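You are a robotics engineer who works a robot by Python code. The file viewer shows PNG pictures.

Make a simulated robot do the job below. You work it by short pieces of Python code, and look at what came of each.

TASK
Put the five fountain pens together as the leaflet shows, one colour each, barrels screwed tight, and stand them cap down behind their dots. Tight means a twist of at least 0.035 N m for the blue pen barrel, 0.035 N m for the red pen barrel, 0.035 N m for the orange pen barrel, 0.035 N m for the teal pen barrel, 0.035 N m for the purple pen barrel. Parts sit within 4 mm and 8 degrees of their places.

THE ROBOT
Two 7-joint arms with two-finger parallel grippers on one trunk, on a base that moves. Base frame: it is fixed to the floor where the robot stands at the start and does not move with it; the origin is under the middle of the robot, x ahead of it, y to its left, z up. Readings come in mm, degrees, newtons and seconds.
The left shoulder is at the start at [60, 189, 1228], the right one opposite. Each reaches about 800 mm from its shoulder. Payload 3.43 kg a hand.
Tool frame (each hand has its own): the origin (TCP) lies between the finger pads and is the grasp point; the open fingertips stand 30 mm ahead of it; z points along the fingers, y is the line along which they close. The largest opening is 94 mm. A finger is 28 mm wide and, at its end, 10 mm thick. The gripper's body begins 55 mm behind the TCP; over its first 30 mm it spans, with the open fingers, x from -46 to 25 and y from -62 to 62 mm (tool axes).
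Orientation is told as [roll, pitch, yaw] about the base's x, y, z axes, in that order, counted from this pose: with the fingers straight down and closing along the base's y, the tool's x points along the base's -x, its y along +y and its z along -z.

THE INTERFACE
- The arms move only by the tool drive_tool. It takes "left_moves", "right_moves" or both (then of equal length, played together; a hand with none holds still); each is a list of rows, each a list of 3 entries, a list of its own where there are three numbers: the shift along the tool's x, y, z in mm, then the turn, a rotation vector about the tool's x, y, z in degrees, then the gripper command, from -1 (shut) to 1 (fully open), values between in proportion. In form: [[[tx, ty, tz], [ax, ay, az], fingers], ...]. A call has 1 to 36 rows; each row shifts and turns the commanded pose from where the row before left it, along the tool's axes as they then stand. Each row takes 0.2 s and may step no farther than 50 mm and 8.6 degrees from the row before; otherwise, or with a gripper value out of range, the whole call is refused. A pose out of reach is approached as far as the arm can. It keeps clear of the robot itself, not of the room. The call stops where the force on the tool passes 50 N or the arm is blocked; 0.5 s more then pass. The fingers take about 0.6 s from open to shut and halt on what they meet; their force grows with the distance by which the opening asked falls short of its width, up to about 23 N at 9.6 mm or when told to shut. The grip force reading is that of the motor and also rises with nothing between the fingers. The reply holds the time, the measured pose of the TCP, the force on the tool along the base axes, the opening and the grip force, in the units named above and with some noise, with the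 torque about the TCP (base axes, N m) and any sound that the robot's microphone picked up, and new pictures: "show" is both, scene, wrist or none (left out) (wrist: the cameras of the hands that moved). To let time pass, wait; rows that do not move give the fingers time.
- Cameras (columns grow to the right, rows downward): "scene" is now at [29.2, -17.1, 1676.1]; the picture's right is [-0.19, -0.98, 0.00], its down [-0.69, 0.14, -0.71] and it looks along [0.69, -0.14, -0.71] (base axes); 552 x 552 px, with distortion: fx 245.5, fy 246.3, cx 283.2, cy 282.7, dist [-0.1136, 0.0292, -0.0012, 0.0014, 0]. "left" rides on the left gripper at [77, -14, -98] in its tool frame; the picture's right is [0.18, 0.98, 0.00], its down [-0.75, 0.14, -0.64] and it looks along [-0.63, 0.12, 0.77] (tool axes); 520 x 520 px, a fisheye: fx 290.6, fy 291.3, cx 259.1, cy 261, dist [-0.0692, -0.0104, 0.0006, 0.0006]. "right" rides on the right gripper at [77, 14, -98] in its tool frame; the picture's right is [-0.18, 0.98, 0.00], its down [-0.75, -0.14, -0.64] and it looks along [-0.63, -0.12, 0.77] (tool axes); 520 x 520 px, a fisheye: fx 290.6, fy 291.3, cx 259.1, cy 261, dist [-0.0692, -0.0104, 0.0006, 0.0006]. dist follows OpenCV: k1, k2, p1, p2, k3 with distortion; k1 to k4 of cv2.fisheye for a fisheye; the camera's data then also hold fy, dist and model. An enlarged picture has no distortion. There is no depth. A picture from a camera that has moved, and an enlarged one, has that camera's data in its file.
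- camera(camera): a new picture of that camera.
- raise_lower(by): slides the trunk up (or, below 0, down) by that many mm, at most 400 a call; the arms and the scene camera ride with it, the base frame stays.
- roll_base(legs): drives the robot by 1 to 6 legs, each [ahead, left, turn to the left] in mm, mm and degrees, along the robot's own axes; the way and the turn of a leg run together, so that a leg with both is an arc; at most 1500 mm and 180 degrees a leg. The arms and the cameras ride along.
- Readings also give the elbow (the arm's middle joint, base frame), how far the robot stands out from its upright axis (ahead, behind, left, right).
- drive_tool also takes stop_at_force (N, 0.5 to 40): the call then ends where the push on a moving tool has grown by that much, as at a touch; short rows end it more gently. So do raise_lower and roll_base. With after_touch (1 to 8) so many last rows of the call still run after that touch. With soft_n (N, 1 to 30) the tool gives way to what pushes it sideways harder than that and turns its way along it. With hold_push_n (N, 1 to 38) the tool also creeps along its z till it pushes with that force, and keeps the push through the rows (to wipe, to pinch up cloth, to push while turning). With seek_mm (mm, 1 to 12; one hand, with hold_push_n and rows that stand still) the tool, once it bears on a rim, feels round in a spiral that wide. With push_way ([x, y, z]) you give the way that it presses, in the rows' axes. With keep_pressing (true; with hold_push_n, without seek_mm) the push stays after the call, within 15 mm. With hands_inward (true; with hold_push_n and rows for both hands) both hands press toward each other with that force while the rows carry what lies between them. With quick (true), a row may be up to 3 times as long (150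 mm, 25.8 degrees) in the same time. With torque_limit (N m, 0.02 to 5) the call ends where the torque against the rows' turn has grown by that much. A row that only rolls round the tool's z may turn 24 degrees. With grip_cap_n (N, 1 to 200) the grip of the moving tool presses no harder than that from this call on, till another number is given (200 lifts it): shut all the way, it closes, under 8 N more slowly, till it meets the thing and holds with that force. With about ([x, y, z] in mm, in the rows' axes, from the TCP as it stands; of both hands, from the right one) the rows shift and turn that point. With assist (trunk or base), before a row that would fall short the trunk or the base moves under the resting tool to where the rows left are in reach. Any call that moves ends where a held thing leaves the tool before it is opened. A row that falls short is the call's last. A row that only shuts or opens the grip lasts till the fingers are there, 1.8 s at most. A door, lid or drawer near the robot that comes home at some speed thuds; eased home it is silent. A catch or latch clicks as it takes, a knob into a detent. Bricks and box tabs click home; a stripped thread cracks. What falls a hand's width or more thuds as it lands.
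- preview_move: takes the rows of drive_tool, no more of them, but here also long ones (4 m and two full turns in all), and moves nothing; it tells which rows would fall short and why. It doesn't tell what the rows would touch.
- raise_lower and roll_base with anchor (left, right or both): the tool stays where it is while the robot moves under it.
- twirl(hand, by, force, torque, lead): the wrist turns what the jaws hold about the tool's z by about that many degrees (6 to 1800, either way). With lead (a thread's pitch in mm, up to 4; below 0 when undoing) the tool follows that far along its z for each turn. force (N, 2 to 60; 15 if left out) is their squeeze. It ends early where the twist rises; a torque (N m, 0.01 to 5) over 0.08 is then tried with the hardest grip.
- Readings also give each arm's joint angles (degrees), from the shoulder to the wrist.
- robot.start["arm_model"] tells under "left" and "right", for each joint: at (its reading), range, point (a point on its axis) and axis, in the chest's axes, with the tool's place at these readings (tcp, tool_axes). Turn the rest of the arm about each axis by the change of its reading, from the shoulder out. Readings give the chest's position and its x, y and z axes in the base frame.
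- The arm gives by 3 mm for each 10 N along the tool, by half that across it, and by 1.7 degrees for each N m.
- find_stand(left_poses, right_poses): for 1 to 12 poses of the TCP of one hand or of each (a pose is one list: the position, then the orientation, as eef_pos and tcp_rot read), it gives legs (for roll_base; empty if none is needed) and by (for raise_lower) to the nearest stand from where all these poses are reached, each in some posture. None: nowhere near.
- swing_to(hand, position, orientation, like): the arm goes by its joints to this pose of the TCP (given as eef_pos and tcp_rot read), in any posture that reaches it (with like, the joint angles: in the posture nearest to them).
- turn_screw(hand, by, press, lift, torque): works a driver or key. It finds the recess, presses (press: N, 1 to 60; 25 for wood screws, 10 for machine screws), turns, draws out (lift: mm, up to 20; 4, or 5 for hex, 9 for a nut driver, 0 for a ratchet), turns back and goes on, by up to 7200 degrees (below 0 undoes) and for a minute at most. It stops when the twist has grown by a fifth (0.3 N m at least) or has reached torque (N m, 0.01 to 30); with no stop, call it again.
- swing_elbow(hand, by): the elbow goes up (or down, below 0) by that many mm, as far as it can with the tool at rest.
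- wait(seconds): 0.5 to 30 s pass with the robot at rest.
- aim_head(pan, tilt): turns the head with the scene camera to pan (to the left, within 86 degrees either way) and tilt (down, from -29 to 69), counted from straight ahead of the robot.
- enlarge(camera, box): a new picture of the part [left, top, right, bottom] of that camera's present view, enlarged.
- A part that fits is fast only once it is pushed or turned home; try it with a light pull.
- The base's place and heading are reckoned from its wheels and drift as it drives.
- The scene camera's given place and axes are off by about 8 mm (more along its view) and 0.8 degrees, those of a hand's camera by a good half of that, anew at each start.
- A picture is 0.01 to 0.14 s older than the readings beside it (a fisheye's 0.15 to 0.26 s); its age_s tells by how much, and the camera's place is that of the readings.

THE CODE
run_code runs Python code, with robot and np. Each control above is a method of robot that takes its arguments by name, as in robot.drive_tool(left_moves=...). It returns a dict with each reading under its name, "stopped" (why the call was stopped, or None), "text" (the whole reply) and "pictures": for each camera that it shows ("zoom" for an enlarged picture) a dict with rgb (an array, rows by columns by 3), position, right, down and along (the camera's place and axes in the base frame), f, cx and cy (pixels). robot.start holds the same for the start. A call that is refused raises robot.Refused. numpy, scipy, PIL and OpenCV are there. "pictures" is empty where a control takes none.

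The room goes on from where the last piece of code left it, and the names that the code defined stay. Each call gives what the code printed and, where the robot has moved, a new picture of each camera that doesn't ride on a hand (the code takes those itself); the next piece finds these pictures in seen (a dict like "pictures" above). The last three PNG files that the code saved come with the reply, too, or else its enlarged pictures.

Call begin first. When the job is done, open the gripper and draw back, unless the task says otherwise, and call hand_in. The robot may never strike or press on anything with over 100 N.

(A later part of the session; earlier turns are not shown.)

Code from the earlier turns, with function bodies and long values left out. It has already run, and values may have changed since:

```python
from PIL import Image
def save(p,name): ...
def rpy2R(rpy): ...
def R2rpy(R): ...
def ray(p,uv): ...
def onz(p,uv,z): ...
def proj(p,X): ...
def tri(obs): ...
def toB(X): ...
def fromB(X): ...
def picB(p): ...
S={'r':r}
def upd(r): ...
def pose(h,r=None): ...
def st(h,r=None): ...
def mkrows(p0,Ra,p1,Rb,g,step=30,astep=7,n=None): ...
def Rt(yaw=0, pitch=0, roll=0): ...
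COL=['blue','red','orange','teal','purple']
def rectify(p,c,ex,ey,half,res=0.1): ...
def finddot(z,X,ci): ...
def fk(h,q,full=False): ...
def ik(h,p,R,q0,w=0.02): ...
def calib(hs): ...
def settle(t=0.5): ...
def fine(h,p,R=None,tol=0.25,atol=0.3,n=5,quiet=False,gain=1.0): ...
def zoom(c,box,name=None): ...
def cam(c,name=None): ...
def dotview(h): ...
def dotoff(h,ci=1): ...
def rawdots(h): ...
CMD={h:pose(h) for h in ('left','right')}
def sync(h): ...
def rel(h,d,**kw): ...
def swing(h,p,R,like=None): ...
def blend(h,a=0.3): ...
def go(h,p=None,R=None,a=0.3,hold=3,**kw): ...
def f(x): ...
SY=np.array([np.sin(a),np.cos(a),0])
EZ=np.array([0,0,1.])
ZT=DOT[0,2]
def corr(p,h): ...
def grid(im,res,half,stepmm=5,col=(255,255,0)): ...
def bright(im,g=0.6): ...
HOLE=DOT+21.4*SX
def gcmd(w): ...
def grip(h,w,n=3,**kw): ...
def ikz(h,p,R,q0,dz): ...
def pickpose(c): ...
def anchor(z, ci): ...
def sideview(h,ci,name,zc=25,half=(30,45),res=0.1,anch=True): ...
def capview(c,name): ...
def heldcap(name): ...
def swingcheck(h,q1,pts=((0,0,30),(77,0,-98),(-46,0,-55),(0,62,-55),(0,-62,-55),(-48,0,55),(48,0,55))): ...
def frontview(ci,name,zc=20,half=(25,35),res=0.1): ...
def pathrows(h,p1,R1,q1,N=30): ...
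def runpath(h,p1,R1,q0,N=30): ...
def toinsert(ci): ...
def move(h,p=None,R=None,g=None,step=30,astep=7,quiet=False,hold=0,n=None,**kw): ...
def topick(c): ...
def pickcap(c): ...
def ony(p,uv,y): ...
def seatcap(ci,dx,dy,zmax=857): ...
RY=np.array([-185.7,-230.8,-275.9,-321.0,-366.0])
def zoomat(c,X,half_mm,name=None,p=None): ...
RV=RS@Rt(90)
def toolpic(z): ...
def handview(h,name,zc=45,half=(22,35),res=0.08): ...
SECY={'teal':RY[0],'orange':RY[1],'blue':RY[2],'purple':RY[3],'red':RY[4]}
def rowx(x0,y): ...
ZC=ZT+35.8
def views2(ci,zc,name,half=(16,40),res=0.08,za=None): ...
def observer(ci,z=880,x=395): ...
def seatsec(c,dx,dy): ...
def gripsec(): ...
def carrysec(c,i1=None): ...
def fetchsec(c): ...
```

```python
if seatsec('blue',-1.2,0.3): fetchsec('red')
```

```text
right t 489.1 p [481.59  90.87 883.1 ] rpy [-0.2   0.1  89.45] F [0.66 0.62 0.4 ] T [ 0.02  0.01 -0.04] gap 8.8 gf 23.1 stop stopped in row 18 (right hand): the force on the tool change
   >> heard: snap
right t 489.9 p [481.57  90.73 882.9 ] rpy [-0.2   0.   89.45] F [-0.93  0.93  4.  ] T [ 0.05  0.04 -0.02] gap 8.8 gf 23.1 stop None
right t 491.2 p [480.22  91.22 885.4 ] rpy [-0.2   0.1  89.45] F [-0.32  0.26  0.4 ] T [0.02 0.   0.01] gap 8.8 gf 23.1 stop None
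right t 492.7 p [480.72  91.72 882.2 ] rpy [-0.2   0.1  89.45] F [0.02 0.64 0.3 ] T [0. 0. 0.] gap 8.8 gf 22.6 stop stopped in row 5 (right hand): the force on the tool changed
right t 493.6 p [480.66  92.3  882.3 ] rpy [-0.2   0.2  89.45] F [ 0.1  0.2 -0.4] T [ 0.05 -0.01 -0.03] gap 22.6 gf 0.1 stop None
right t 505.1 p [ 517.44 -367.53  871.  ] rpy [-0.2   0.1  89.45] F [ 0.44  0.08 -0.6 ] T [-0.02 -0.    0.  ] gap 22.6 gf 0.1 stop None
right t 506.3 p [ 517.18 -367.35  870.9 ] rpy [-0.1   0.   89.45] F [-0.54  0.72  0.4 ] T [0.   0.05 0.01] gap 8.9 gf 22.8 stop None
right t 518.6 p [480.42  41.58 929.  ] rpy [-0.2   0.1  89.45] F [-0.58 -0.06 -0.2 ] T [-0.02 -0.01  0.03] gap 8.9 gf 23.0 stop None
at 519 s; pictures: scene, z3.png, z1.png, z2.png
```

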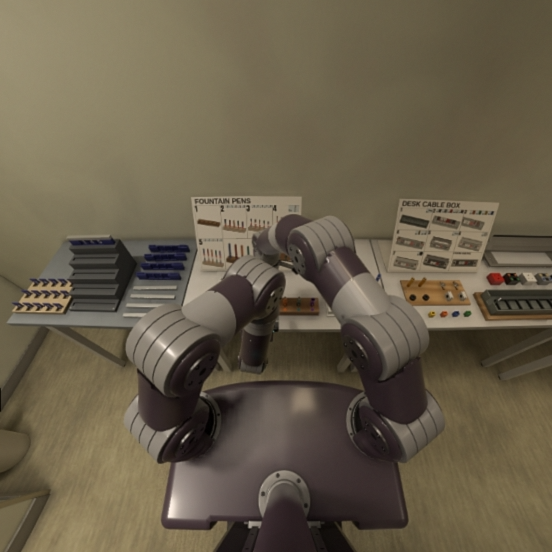

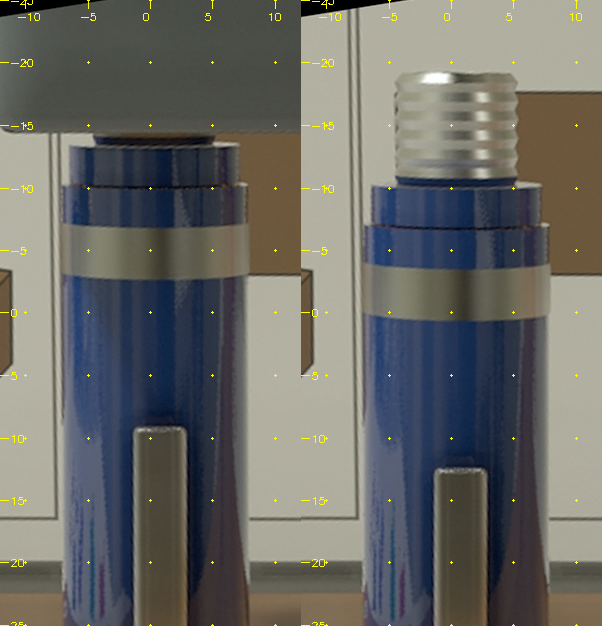

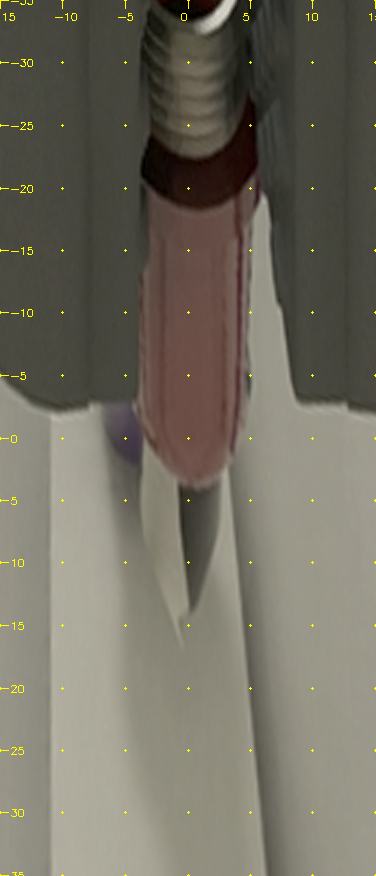

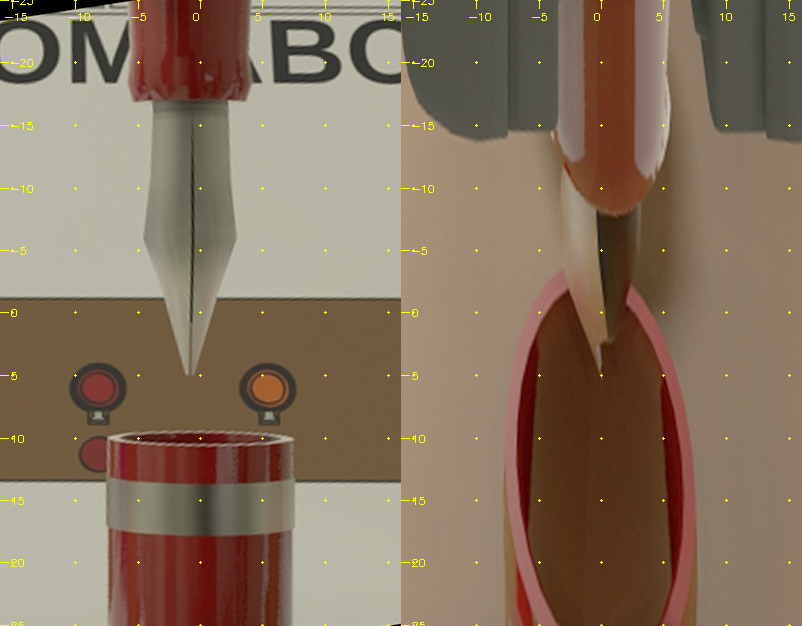

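```python
if seatsec('red',-0.8,-0.8): fetchsec('purple')
```

```text
right t 523.6 p [479.23  43.19 880.4 ] rpy [-0.2   0.1  89.45] F [-0.98  0.65  1.6 ] T [ 0.01 -0.04 -0.02] gap 8.9 gf 23.3 stop stopped in row 19 (right hand): the force on the tool change
   >> heard: snap
right t 524.5 p [479.35  43.52 880.2 ] rpy [-0.2   0.1  89.45] F [-1.3  -0.59  6.7 ] T [-0.07  0.02  0.01] gap 8.9 gf 22.6 stop None
right t 525.8 p [479.98  41.5  883.6 ] rpy [-0.2   0.1  89.45] F [-0.3 -0.6  0.1] T [-0.02 -0.05  0.01] gap 8.9 gf 22.9 stop None
right t 527.2 p [478.58  42.21 883.1 ] rpy [-0.2   0.1  89.45] F [0.68 0.26 0.6 ] T [ 0.02 -0.04  0.  ] gap 8.9 gf 23.4 stop stopped in row 4 (right hand): the force on the tool changed
right t 528.1 p [478.54  42.43 883.2 ] rpy [-0.2   0.1  89.45] F [-0.68  0.24  0.5 ] T [ 0.02  0.   -0.01] gap 21.5 gf 0.1 stop None
right t 538.9 p [ 516.65 -321.31  870.4 ] rpy [ 0.    0.   89.45] F [ 0.2 -0.1 -0.3] T [0.01 0.01 0.  ] gap 21.5 gf 0.1 stop None
right t 540.1 p [ 516.67 -321.17  870.1 ] rpy [-0.   -0.1  89.45] F [-0.4 -0.3 -0.5] T [0.01 0.01 0.  ] gap 12.3 gf 22.6 stop None
right t 541.1 p [ 516.64 -320.95  869.9 ] rpy [ 0.2  -0.1  89.45] F [-0.66 -0.12 -0.6 ] T [ 0.   -0.02  0.01] gap 22.6 gf 0.0 stop None
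right t 542.0 p [ 517.97 -322.58  871.5 ] rpy [ 0.2  -0.1  89.45] F [-0.04  0.72 -0.2 ] T [-0.02  0.02  0.05] gap 22.6 gf 0.0 stop None
right t 543.2 p [ 517.93 -322.36  871.6 ] rpy [ 0.2  -0.2  89.45] F [ 1.04 -0.73  1.  ] T [-0.   -0.03 -0.03] gap 8.5 gf 22.7 stop None
right t 553.3 p [ 478.89 -106.32  930.2 ] rpy [-0.1   0.3  89.45] F [-0.09 -1.06 -0.3 ] T [-0.02 -0.02 -0.04] gap 8.5 gf 22.8 stop None
at 553 s; pictures: scene, z3.png, z1.png, z2.png
```

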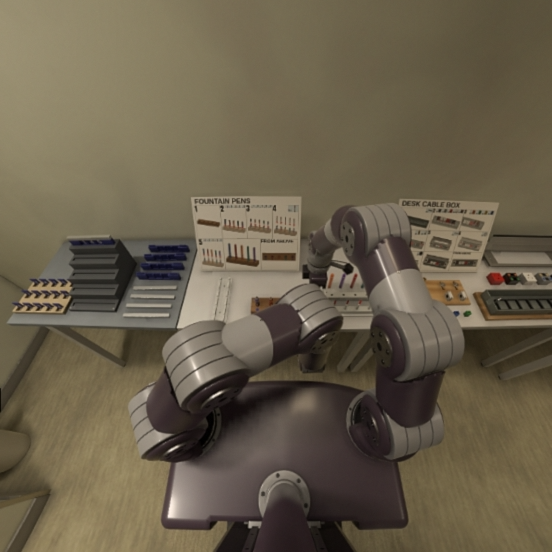

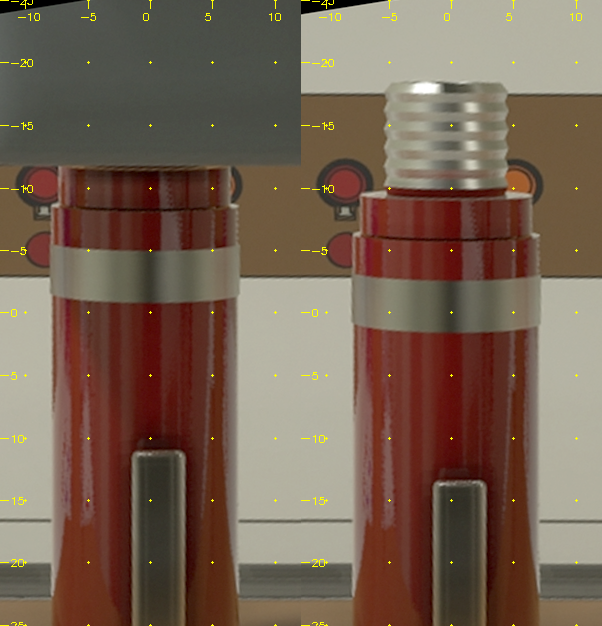

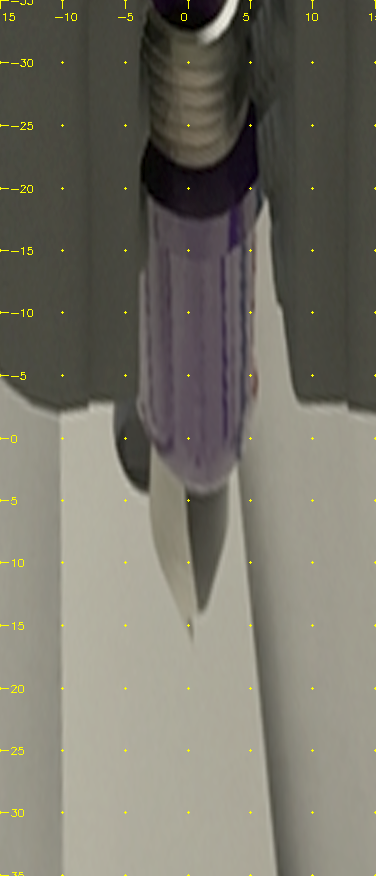

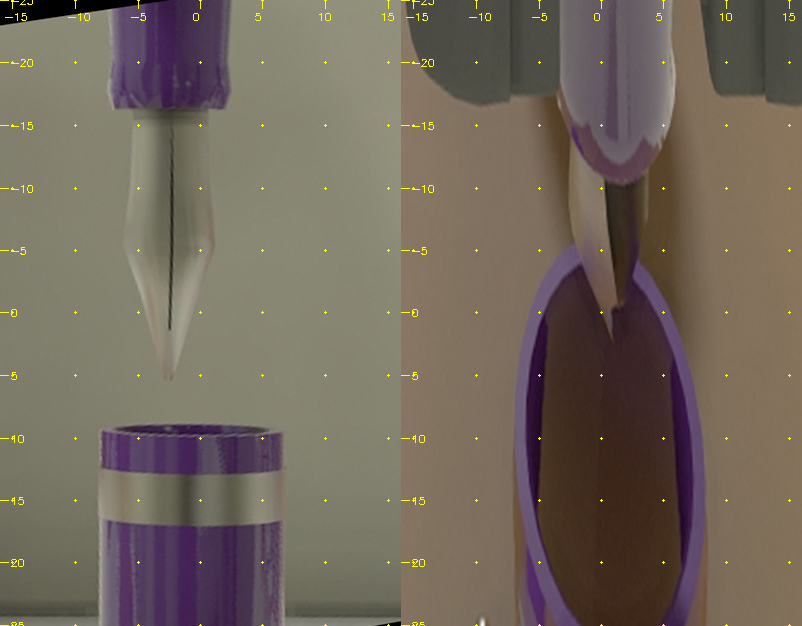

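```python
seatsec('purple',-0.4,-1.6)
```

```text
right t 558.2 p [ 478.04 -108.69  882.1 ] rpy [-0.1   0.3  89.45] F [ 1.14 -0.53  0.1 ] T [ 0.01 -0.    0.01] gap 8.5 gf 23.2 stop stopped in row 18 (right hand): the force on the tool change
   >> heard: snap
right t 559.0 p [ 479.24 -108.3   881.5 ] rpy [-0.    0.2  89.45] F [ 0.07 -1.44  5.2 ] T [-0.02  0.07 -0.02] gap 8.5 gf 22.7 stop None
right t 560.3 p [ 479.67 -107.86  884.7 ] rpy [-0.    0.2  89.45] F [ 0.48 -0.14  0.  ] T [-0.    0.04  0.01] gap 8.5 gf 22.9 stop None
right t 561.9 p [ 478.66 -108.85  881.7 ] rpy [-0.    0.2  89.45] F [-0.1 -0.2  0.9] T [-0.02 -0.   -0.01] gap 8.5 gf 22.8 stop stopped in row 5 (right hand): the force on the tool changed
right t 562.9 p [ 478.5  -109.47  881.8 ] rpy [ 0.1   0.1  89.35] F [-0.12 -0.34 -0.6 ] T [ 0.    0.01 -0.03] gap 22.7 gf 0.0 stop None
at 564 s; pictures: scene, z3.png
```

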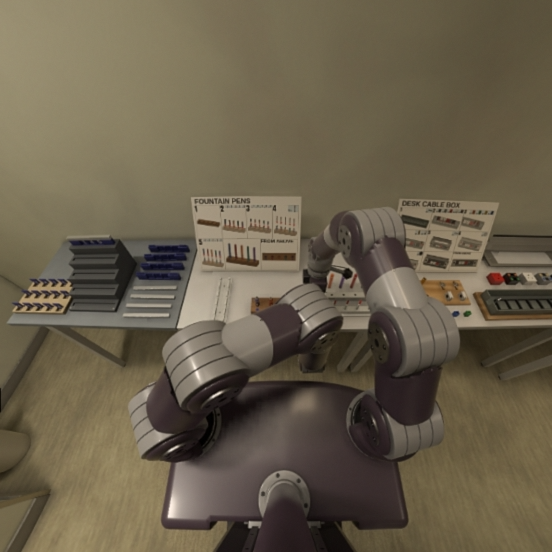

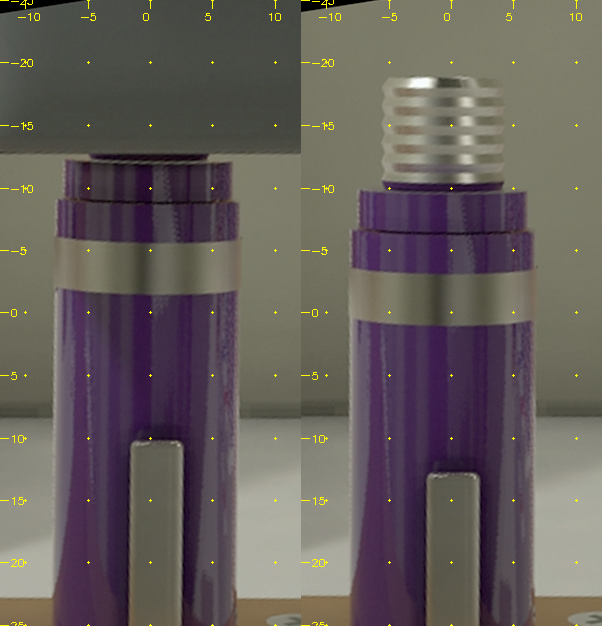

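```python
ZS=ZT+48.8
p=CMD['right'][0]; go('right',[p[0],p[1],950],RV,quiet=True)
observer(0)
grip('right',20)
x=rowx(464.3,RY[0]); y=RY[0]
go('right',[x,y,950],RV,quiet=True,a=0.4); go('right',[x,y,910],RV,quiet=True,a=0.4,step=15); go('right',[x,y,895],RV,step=8)
i1=handview('right',None,zc=45,half=(15,35))
r=go('right',[x,y,873],RV,step=4,stop_at_force=3,a=0)
i2=handview('right',None,zc=35,half=(15,35))
Image.fromarray(np.hstack([i1,i2])).save('z1.png')
```

```text
right t 569.5 p [ 478.66 -109.35  950.2 ] rpy [-0.1   0.1  89.45] F [ 0.36 -0.48 -1.1 ] T [ 0.   -0.02  0.  ] gap 19.8 gf 0.0 stop None
right t 573.2 p [ 464.7  -184.56  894.3 ] rpy [-0.1   0.1  89.45] F [0.1 0.2 0.8] T [ 0.01  0.01 -0.03] gap 19.8 gf 0.1 stop None
right t 575.2 p [ 467.16 -186.71  874.  ] rpy [-0.1   0.1  89.45] F [ 0.32 -0.76  0.1 ] T [-0.   -0.01  0.  ] gap 19.8 gf 0.0 stop None
at 575 s; pictures: scene, z1.png
```

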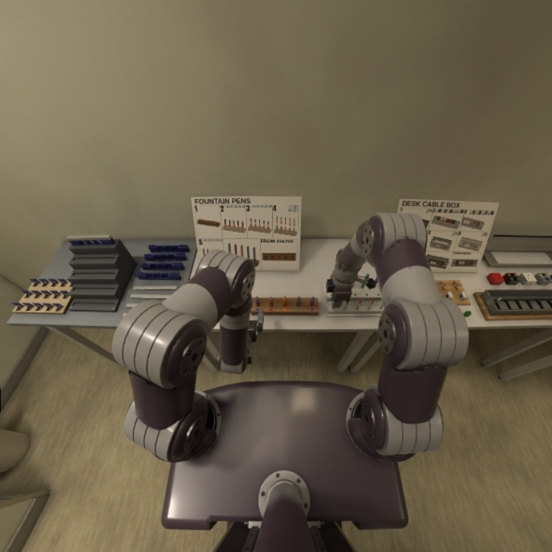

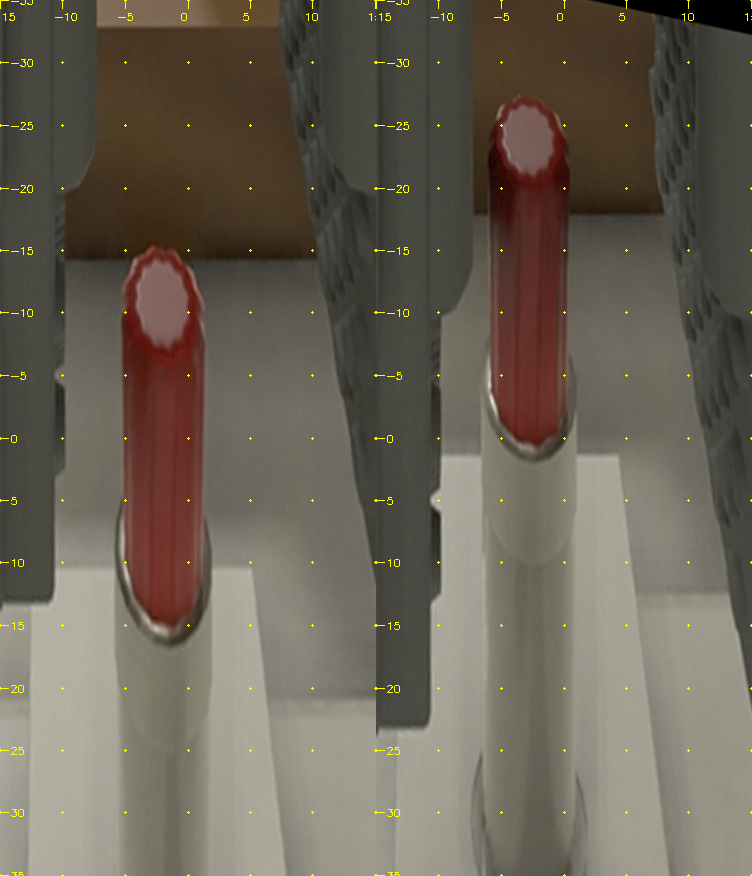

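```python
def knobx(z0=16,z1=26):
    z=toolpic(zoom('right',[195,150,335,290]))
    im,G=rectify(z,[0,0,(z0+z1)/2],[0,-1,0],[0,0,1],(8,(z1-z0)/2),0.08)
    f=im.astype(float).mean(0)+4; sc=f[:,0]/f[:,1]
    idx=np.where(sc>1.9)[0]
    if len(idx)<30: print('weak',sc.max()); return None
    print('knob',idx.min()*0.08-8,idx.max()*0.08-8); return (idx.min()+idx.max())/2*0.08-8
rel('right',[-2.3,1.5,0],hold=3)
for k in range(2):
    dx=knobx()
    if dx is None or abs(dx)<0.6: break
    rel('right',[0.8*dx,0,0],hold=3)
grip('right',0,n=4)
r=go('right',CMD['right'][0]+[0,0,26],step=4,stop_at_force=5,a=0); 
go('right',CMD['right'][0]+[0,0,70])
handview('right','z1.png',zc=61,half=(15,45));
```

```text
right t 576.1 p [ 464.39 -185.66  873.8 ] rpy [-0.1   0.1  89.45] F [-0.2  0.6  0. ] T [0.02 0.01 0.01] gap 19.8 gf 0.0 stop None
knob -2.8 2.5600000000000005
right t 577.3 p [ 464.29 -185.86  873.9 ] rpy [-0.1   0.1  89.45] F [-0.48  0.64  0.4 ] T [-0.01  0.06  0.01] gap 4.9 gf 22.6 stop None
right t 579.5 p [ 462.93 -185.87  899.1 ] rpy [-0.1   0.1  89.45] F [0.26 0.32 0.  ] T [0.   0.   0.02] gap 4.9 gf 23.0 stop None
right t 580.8 p [ 463.   -184.45  969.9 ] rpy [-0.1   0.1  89.45] F [ 1.04  0.27 -0.6 ] T [ 0.01 -0.    0.02] gap 4.9 gf 23.1 stop None
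at 581 s; pictures: scene, z1.png
```

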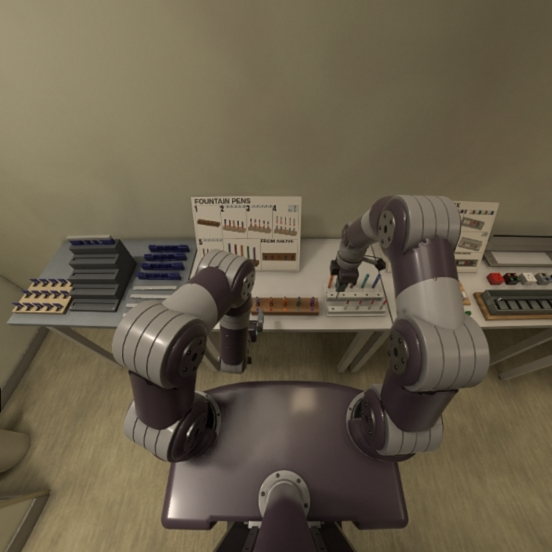

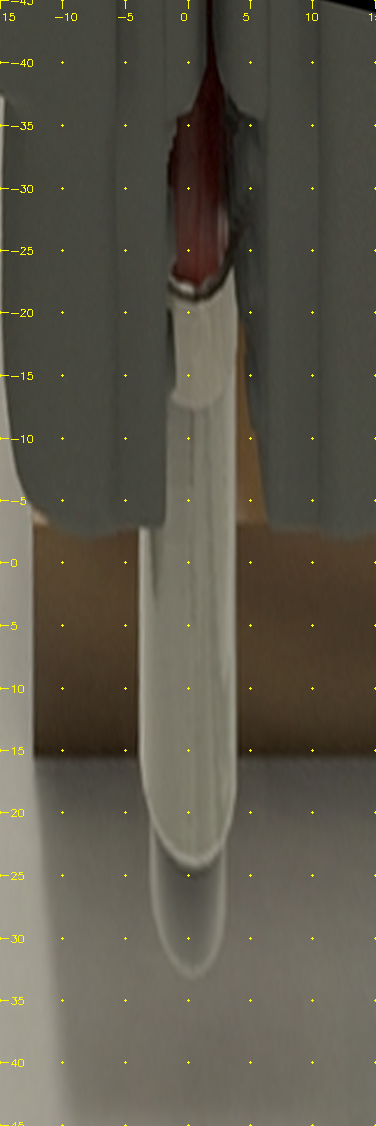

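```python
def overconv(ci):
    go('right',[HOLE[ci][0],HOLE[ci][1],975],RV,a=0.4,quiet=True)
    go('right',[HOLE[ci][0],HOLE[ci][1],960],RV,a=0.3,quiet=True)
    go('right',[HOLE[ci][0],HOLE[ci][1],ZS+86.7+4],RV,step=6,a=0)
    views2(ci,ZS+5,'z2.png',half=(12,22),res=0.06)
overconv(0)
```

```text
right t 585.5 p [480.61  92.88 950.2 ] rpy [-0.1   0.1  89.45] F [-0.44 -0.08 -0.1 ] T [ 0.03  0.01 -0.01] gap 4.9 gf 23.3 stop None
at 586 s; pictures: scene, z2.png
```

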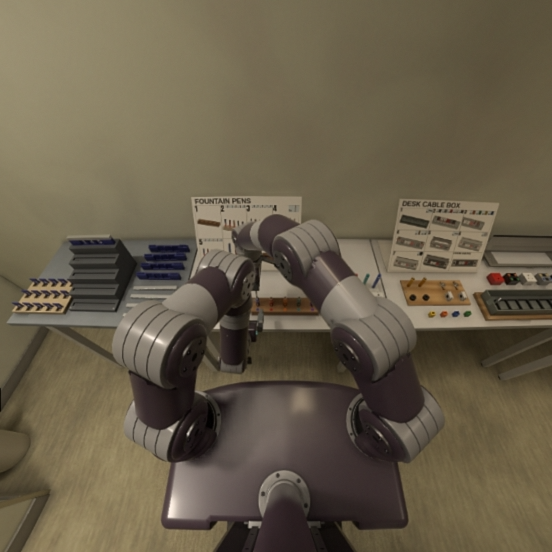

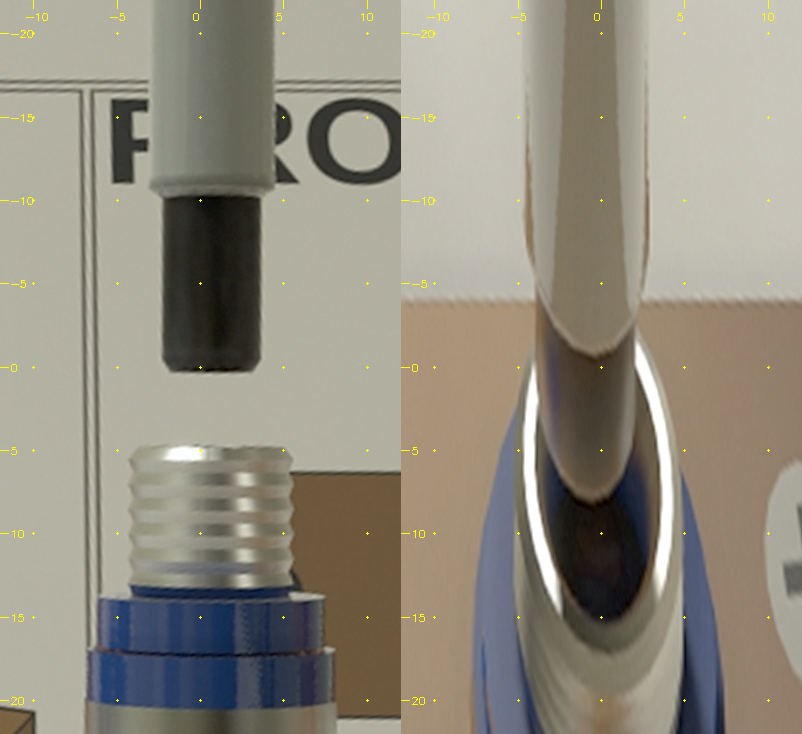

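```python
rel('right',[0.6,0,0],hold=2)
r=go('right',CMD['right'][0]+[0,0,-30],step=2,stop_at_force=3,a=0)
views2(0,ZS+20,'z2.png',half=(16,40),res=0.09);
```

```text
right t 586.4 p [482.14  92.15 951.3 ] rpy [-0.1   0.1  89.45] F [-0.42  0.06 -0.3 ] T [-0.02 -0.   -0.01] gap 4.9 gf 23.3 stop None
right t 588.8 p [481.22  92.21 936.8 ] rpy [-0.1   0.1  89.45] F [0.33 1.24 1.5 ] T [-0.01 -0.02  0.02] gap 4.9 gf 23.1 stop stopped in row 10 (right hand): the force on the tool change
   >> heard: snap
at 589 s; pictures: scene, z2.png
```

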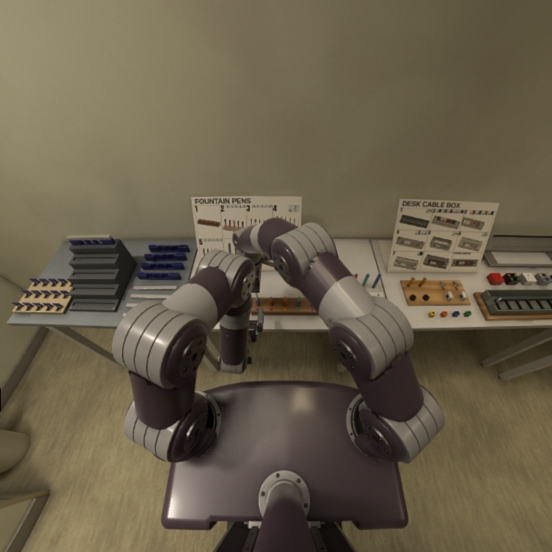

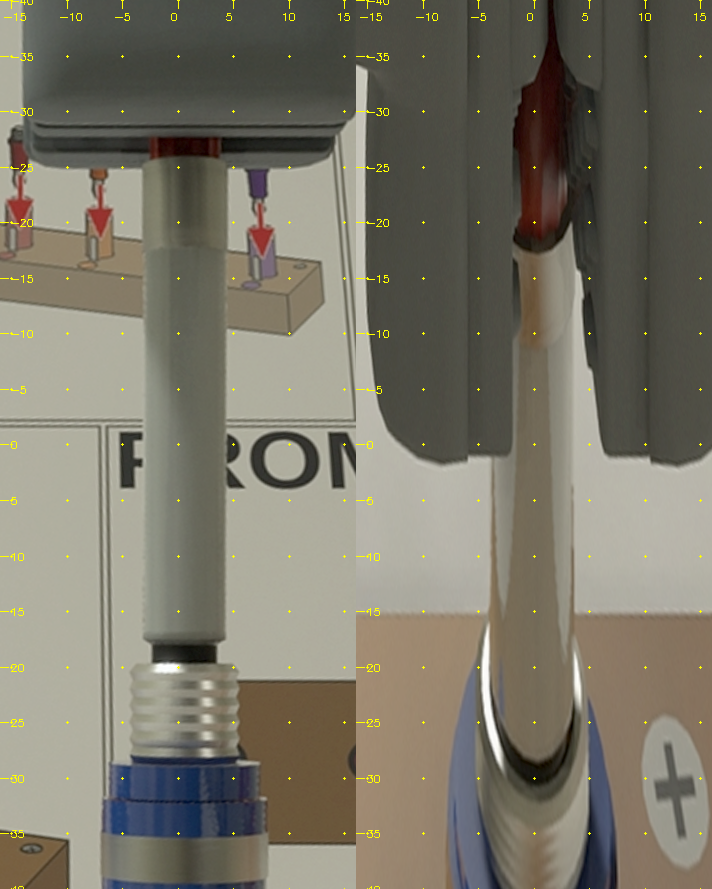

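```python
def lview(ci,zc,half=(12,25),res=0.08):
    c=HOLE[ci]+[0,0,zc-ZT]; z=zoomat('left',c,max(half)); im,G=rectify(z,c,-SY,-EZ,half,res); return grid(bright(im,0.7),res,half)
rel('right',[0,0,-3.5],hold=3,step=1.5)
ia=lview(0,ZS-5)
rel('right',[0,0,6.5],hold=3,step=2)
ib=lview(0,ZS-5)
Image.fromarray(np.hstack([ia,ib])).save('z3.png')
```

```text
right t 590.1 p [481.68  92.43 936.5 ] rpy [-0.1   0.1  89.45] F [-0.76  0.18  9.2 ] T [-0.07  0.08  0.03] gap 4.9 gf 22.7 stop None
right t 591.8 p [481.02  91.82 939.1 ] rpy [-0.1   0.1  89.45] F [ 0.27  1.32 -0.1 ] T [0.   0.01 0.04] gap 4.9 gf 23.0 stop None
at 592 s; pictures: scene, z3.png
```

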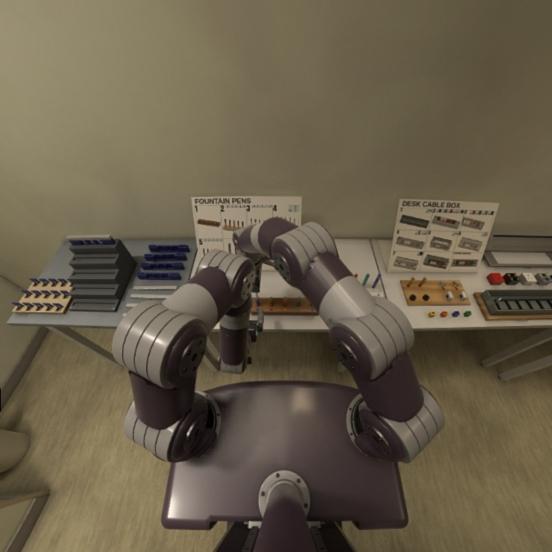

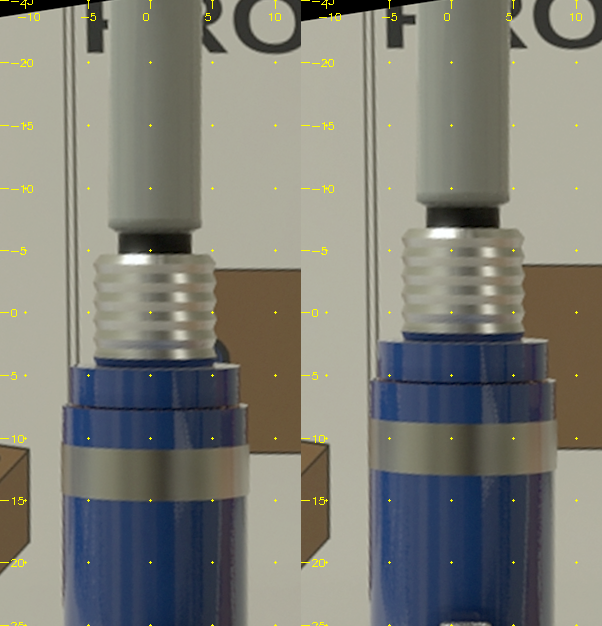

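```python
def setdown():
    z0=CMD['right'][0][2]
    r=go('right',CMD['right'][0]+[0,0,-5],step=1.5,stop_at_force=3,a=0)
    grip('right',20)
    go('right',CMD['right'][0]+[0,0,35],step=8,a=0.3,quiet=True)
def fetchconv(k,ci):
    x=rowx(463.8,RY[k]); y=RY[k]
    p=CMD['right'][0]; go('right',[p[0],p[1],975],RV,quiet=True)
    go('right',[x,y,975],RV,quiet=True,a=0.4); go('right',[x,y,915],RV,quiet=True,a=0.4,step=15); go('right',[x,y,897],RV,step=8,quiet=True)
    r=go('right',[x,y,873.5],RV,step=4,stop_at_force=3,a=0); assert not r['stopped']
    for j in range(3):
        dx=knobx()
        if dx is None or abs(dx)<0.6: break
        rel('right',[0.8*dx,0,0],hold=3,quiet=True)
    r=grip('right',0,n=4); assert 4<r['right_finger_gap']<7.5
    r=go('right',CMD['right'][0]+[0,0,26],step=4,stop_at_force=5,a=0,quiet=True); assert not r['stopped']
    go('right',CMD['right'][0]+[0,0,75],quiet=True)
    observer(ci); overconv(ci)
def seatconv(ci,dx,dy):
    rel('right',[dx,dy,0],hold=2,quiet=True)
    r=go('right',CMD['right'][0]+[0,0,-20],step=2,stop_at_force=3,a=0)
    if pose('right')[0][2]>939.5 or 'snap' not in r['text']: print('NOT DOWN / no snap'); views2(ci,ZS+5,'z3.png',half=(12,22),res=0.06); return False
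    rel('right',[0,0,-3],hold=3,step=1.5); ia=lview(ci,ZS-5)
    rel('right',[0,0,6],hold=3,step=2); ib=lview(ci,ZS-5)
    setdown(); ic=lview(ci,ZS-5)
    Image.fromarray(np.hstack([ia,ib,ic])).save('z3.png'); return True
setdown()
fetchconv(1,1)
```

```text
right t 593.3 p [482.27  92.99 937.7 ] rpy [-0.1   0.1  89.45] F [-0.72 -0.04  0.3 ] T [-0.01  0.    0.02] gap 4.9 gf 23.0 stop stopped in row 5 (right hand): the force on the tool changed
right t 594.2 p [482.26  92.49 937.8 ] rpy [ 0.1   0.2  89.35] F [-0.12 -0.34 -0.7 ] T [-0.   -0.01  0.02] gap 20.2 gf 0.0 stop None
right t 604.5 p [ 463.25 -232.31  872.1 ] rpy [ 0.1   0.1  89.35] F [-0.14  0.02  0.2 ] T [ 0.01  0.02 -0.02] gap 20.2 gf 0.0 stop None
knob -3.12 1.6799999999999997
knob -3.2 1.6799999999999997
knob -2.0 2.7200000000000006
right t 607.5 p [ 462.14 -230.64  873.1 ] rpy [-0.3   0.1  89.45] F [-0.82  0.26 -0.8 ] T [-0.03  0.05  0.01] gap 5.1 gf 22.7 stop None
right t 616.8 p [479.75  43.32 950.9 ] rpy [ 0.   -0.2  89.35] F [ 0.12  0.34 -0.6 ] T [ 0.02 -0.02 -0.04] gap 5.1 gf 23.2 stop None
at 617 s; pictures: scene, z2.png
```

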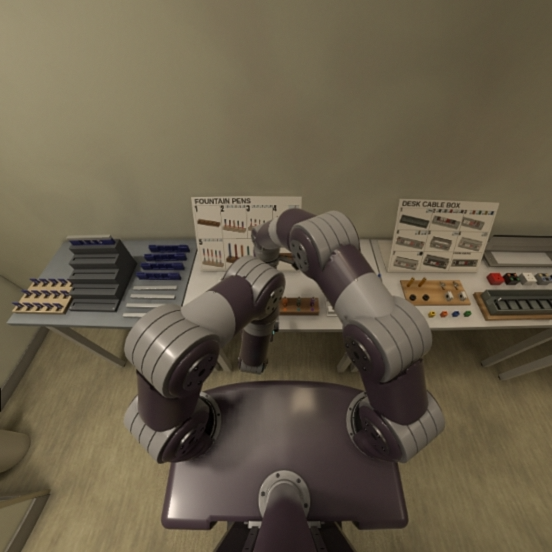

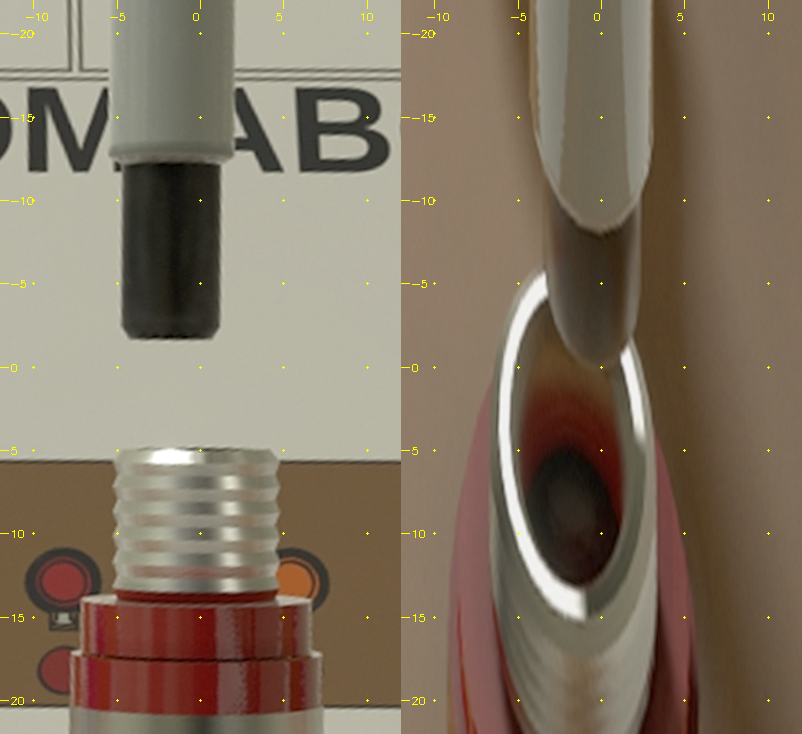

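```python
rel('right',[-1.0,-1.5,-3],hold=3)
views2(1,ZS+5,'z2.png',half=(12,22),res=0.06);
```

```text
right t 617.7 p [479.35  40.66 948.2 ] rpy [ 0.   -0.2  89.35] F [ 0.04  0.78 -0.3 ] T [-0.03 -0.03 -0.01] gap 5.1 gf 23.4 stop None
at 618 s; pictures: scene, z2.png
```

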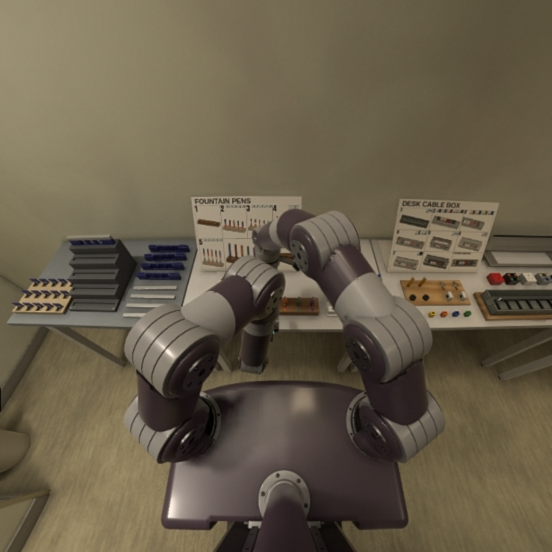

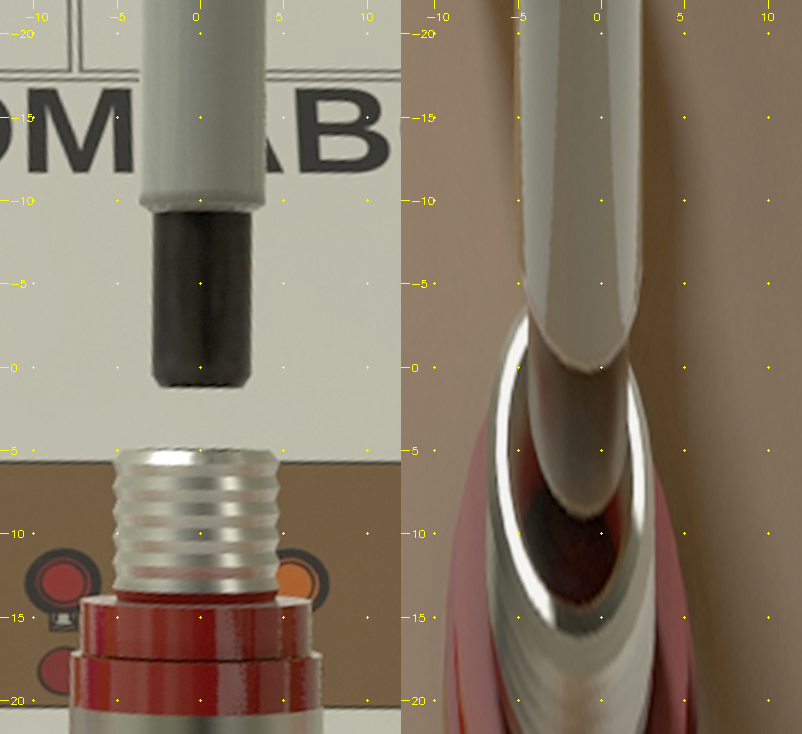

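```python
if seatconv(1,-0.4,0.2): fetchconv(2,2)
```

```text
right t 620.8 p [477.92  41.59 936.6 ] rpy [ 0.   -0.2  89.35] F [-0.42 -0.44  1.2 ] T [-0.05  0.01 -0.01] gap 5.1 gf 22.7 stop stopped in row 9 (right hand): the force on the tool changed
   >> heard: snap
right t 621.9 p [479.66  40.76 934.9 ] rpy [-0.1  -0.3  89.35] F [-0.88  0.34  8.8 ] T [-0.03  0.08  0.03] gap 5.1 gf 22.7 stop None
right t 623.2 p [479.13  40.63 938.3 ] rpy [ 0.   -0.2  89.35] F [-0.24 -0.18  0.1 ] T [ 0.   -0.04  0.02] gap 5.1 gf 22.6 stop None
right t 624.4 p [479.9   41.44 937.1 ] rpy [ 0.   -0.2  89.45] F [-0.28 -0.46 -0.1 ] T [-0.04  0.01  0.01] gap 5.1 gf 22.7 stop stopped in row 3 (right hand): the force on the tool changed
right t 625.4 p [479.48  41.   936.7 ] rpy [ 0.   -0.2  89.45] F [0.1 0.2 0.6] T [-0.01 -0.01  0.01] gap 19.9 gf 0.1 stop None
right t 635.7 p [ 464.77 -276.    872.5 ] rpy [ 0.    0.   89.55] F [-0.  -0.5  0. ] T [-0.01 -0.01 -0.03] gap 19.9 gf 0.1 stop None
knob -3.3600000000000003 1.92
knob -3.3600000000000003 1.92
knob -2.3999999999999995 2.3200000000000003
right t 638.8 p [ 462.74 -276.63  873.2 ] rpy [ 0.1  -0.1  89.55] F [-0.2  0.1 -0.4] T [-0.02 -0.01  0.  ] gap 5.1 gf 22.9 stop None
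right t 648.6 p [479.54  -8.62 950.  ] rpy [-0.2  -0.1  89.75] F [ 0.2 -0.6 -0.8] T [0.   0.   0.01] gap 5.1 gf 22.9 stop None
at 649 s; pictures: scene, z3.png, z2.png
```

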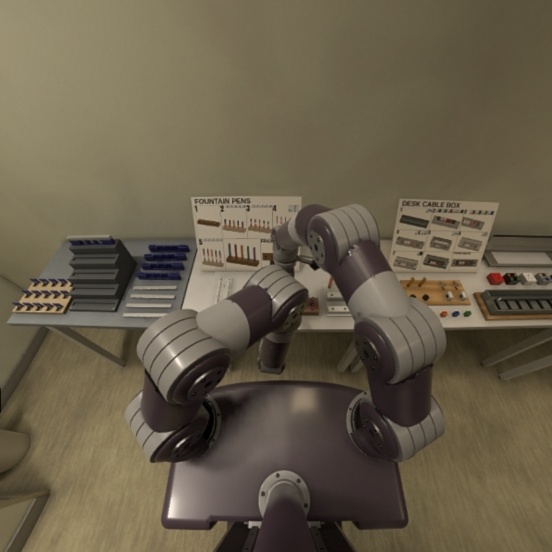

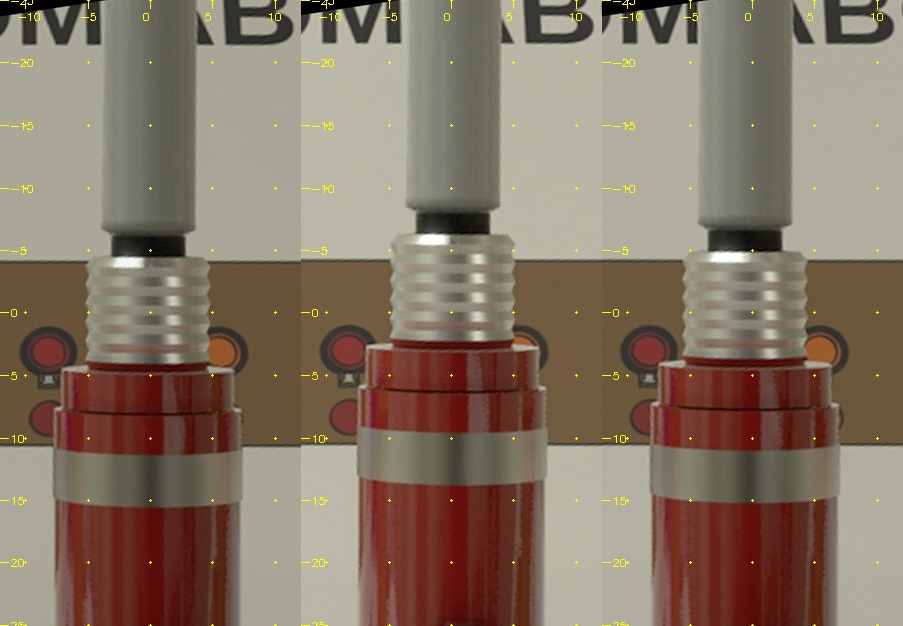

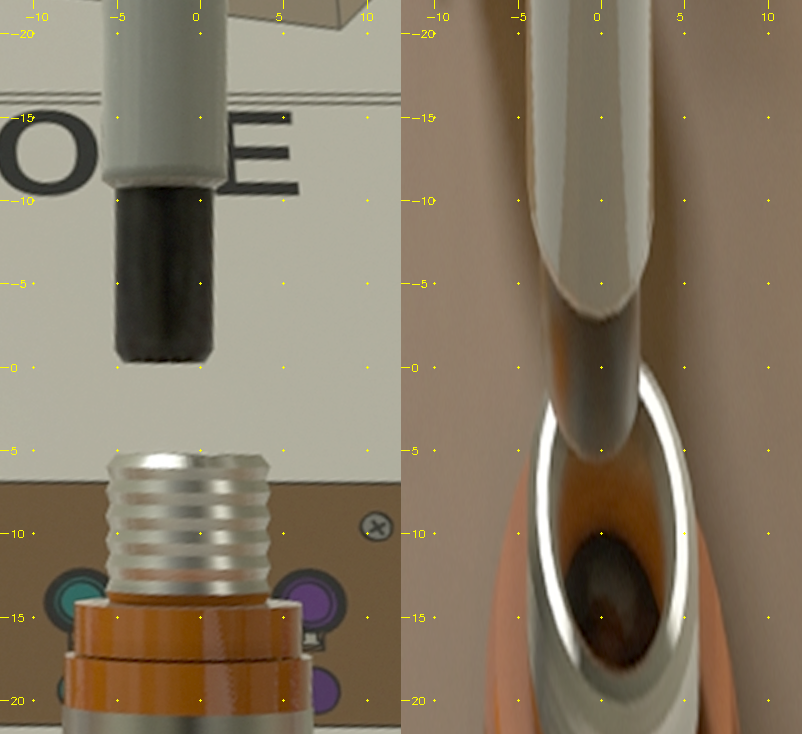

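```python
rel('right',[1.1,-1.3,-2.5],hold=3)
views2(2,ZS+5,'z2.png',half=(12,22),res=0.06);
```

```text
right t 649.5 p [478.44  -9.31 947.3 ] rpy [-0.2  -0.1  89.75] F [ 0.12 -0.16 -0.4 ] T [-0.02  0.04 -0.01] gap 5.1 gf 22.6 stop None
at 650 s; pictures: scene, z2.png
```

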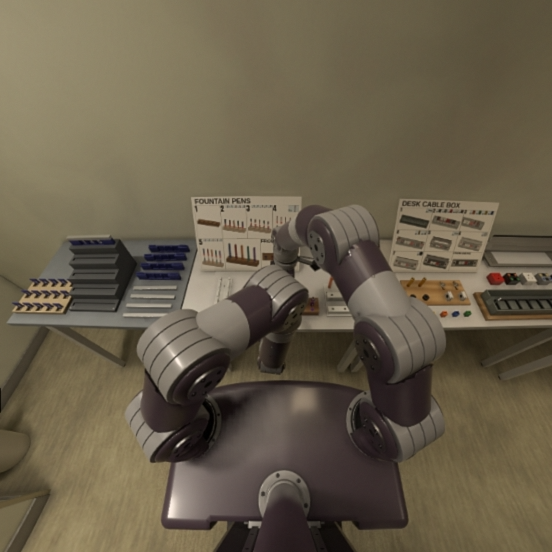

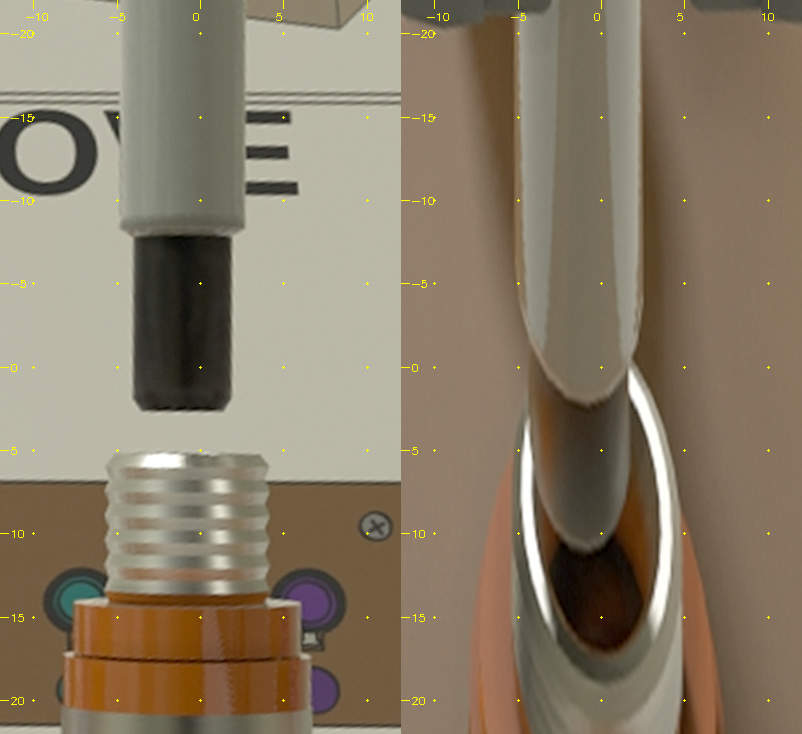

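```python
if seatconv(2,0.8,-0.3): fetchconv(3,3)
```

```text
right t 652.4 p [482.22  -9.37 936.3 ] rpy [ 0.1  -0.1  90.05] F [-0.34 -0.88  1.2 ] T [0.06 0.07 0.02] gap 5.1 gf 22.7 stop stopped in row 8 (right hand): the force on the tool changed
   >> heard: snap
right t 653.4 p [482.04  -9.13 936.  ] rpy [-0.1  -0.1  89.75] F [-1.42  0.07  9.1 ] T [-0.03  0.18  0.01] gap 5.1 gf 23.2 stop None
right t 654.7 p [481.86  -9.39 939.8 ] rpy [ 0.   -0.1  90.05] F [-0.19  1.1  -0.4 ] T [-0.    0.04  0.  ] gap 5.1 gf 22.8 stop None
right t 656.1 p [481.57  -9.85 937.2 ] rpy [ 0.   -0.1  90.05] F [-0.7 -0.4 -0.7] T [ 0.    0.05 -0.02] gap 5.1 gf 23.0 stop stopped in row 4 (right hand): the force on the tool changed
right t 657.0 p [481.99  -9.41 936.9 ] rpy [ 0.   -0.1  90.05] F [-0.03 -1.14 -0.4 ] T [-0.03  0.02  0.03] gap 20.0 gf 0.0 stop None
right t 668.1 p [ 463.33 -321.25  873.8 ] rpy [ 0.1   0.1  89.35] F [-0.68  0.24  0.5 ] T [-0.02 -0.01  0.  ] gap 20.0 gf 0.1 stop None
knob -3.2 1.4399999999999995
knob -1.92 3.4399999999999995
knob -2.88 2.4800000000000004
right t 671.1 p [ 463.43 -321.05  872.8 ] rpy [-0.5   0.2  89.35] F [-0.16 -0.12  0.4 ] T [-0.02 -0.03 -0.03] gap 5.0 gf 22.8 stop None
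right t 680.5 p [477.79 -56.47 951.4 ] rpy [-0.1  -0.2  89.35] F [-0.74  0.32  0.  ] T [-0.04 -0.    0.  ] gap 5.0 gf 23.2 stop None
at 681 s; pictures: scene, z3.png, z2.png
```

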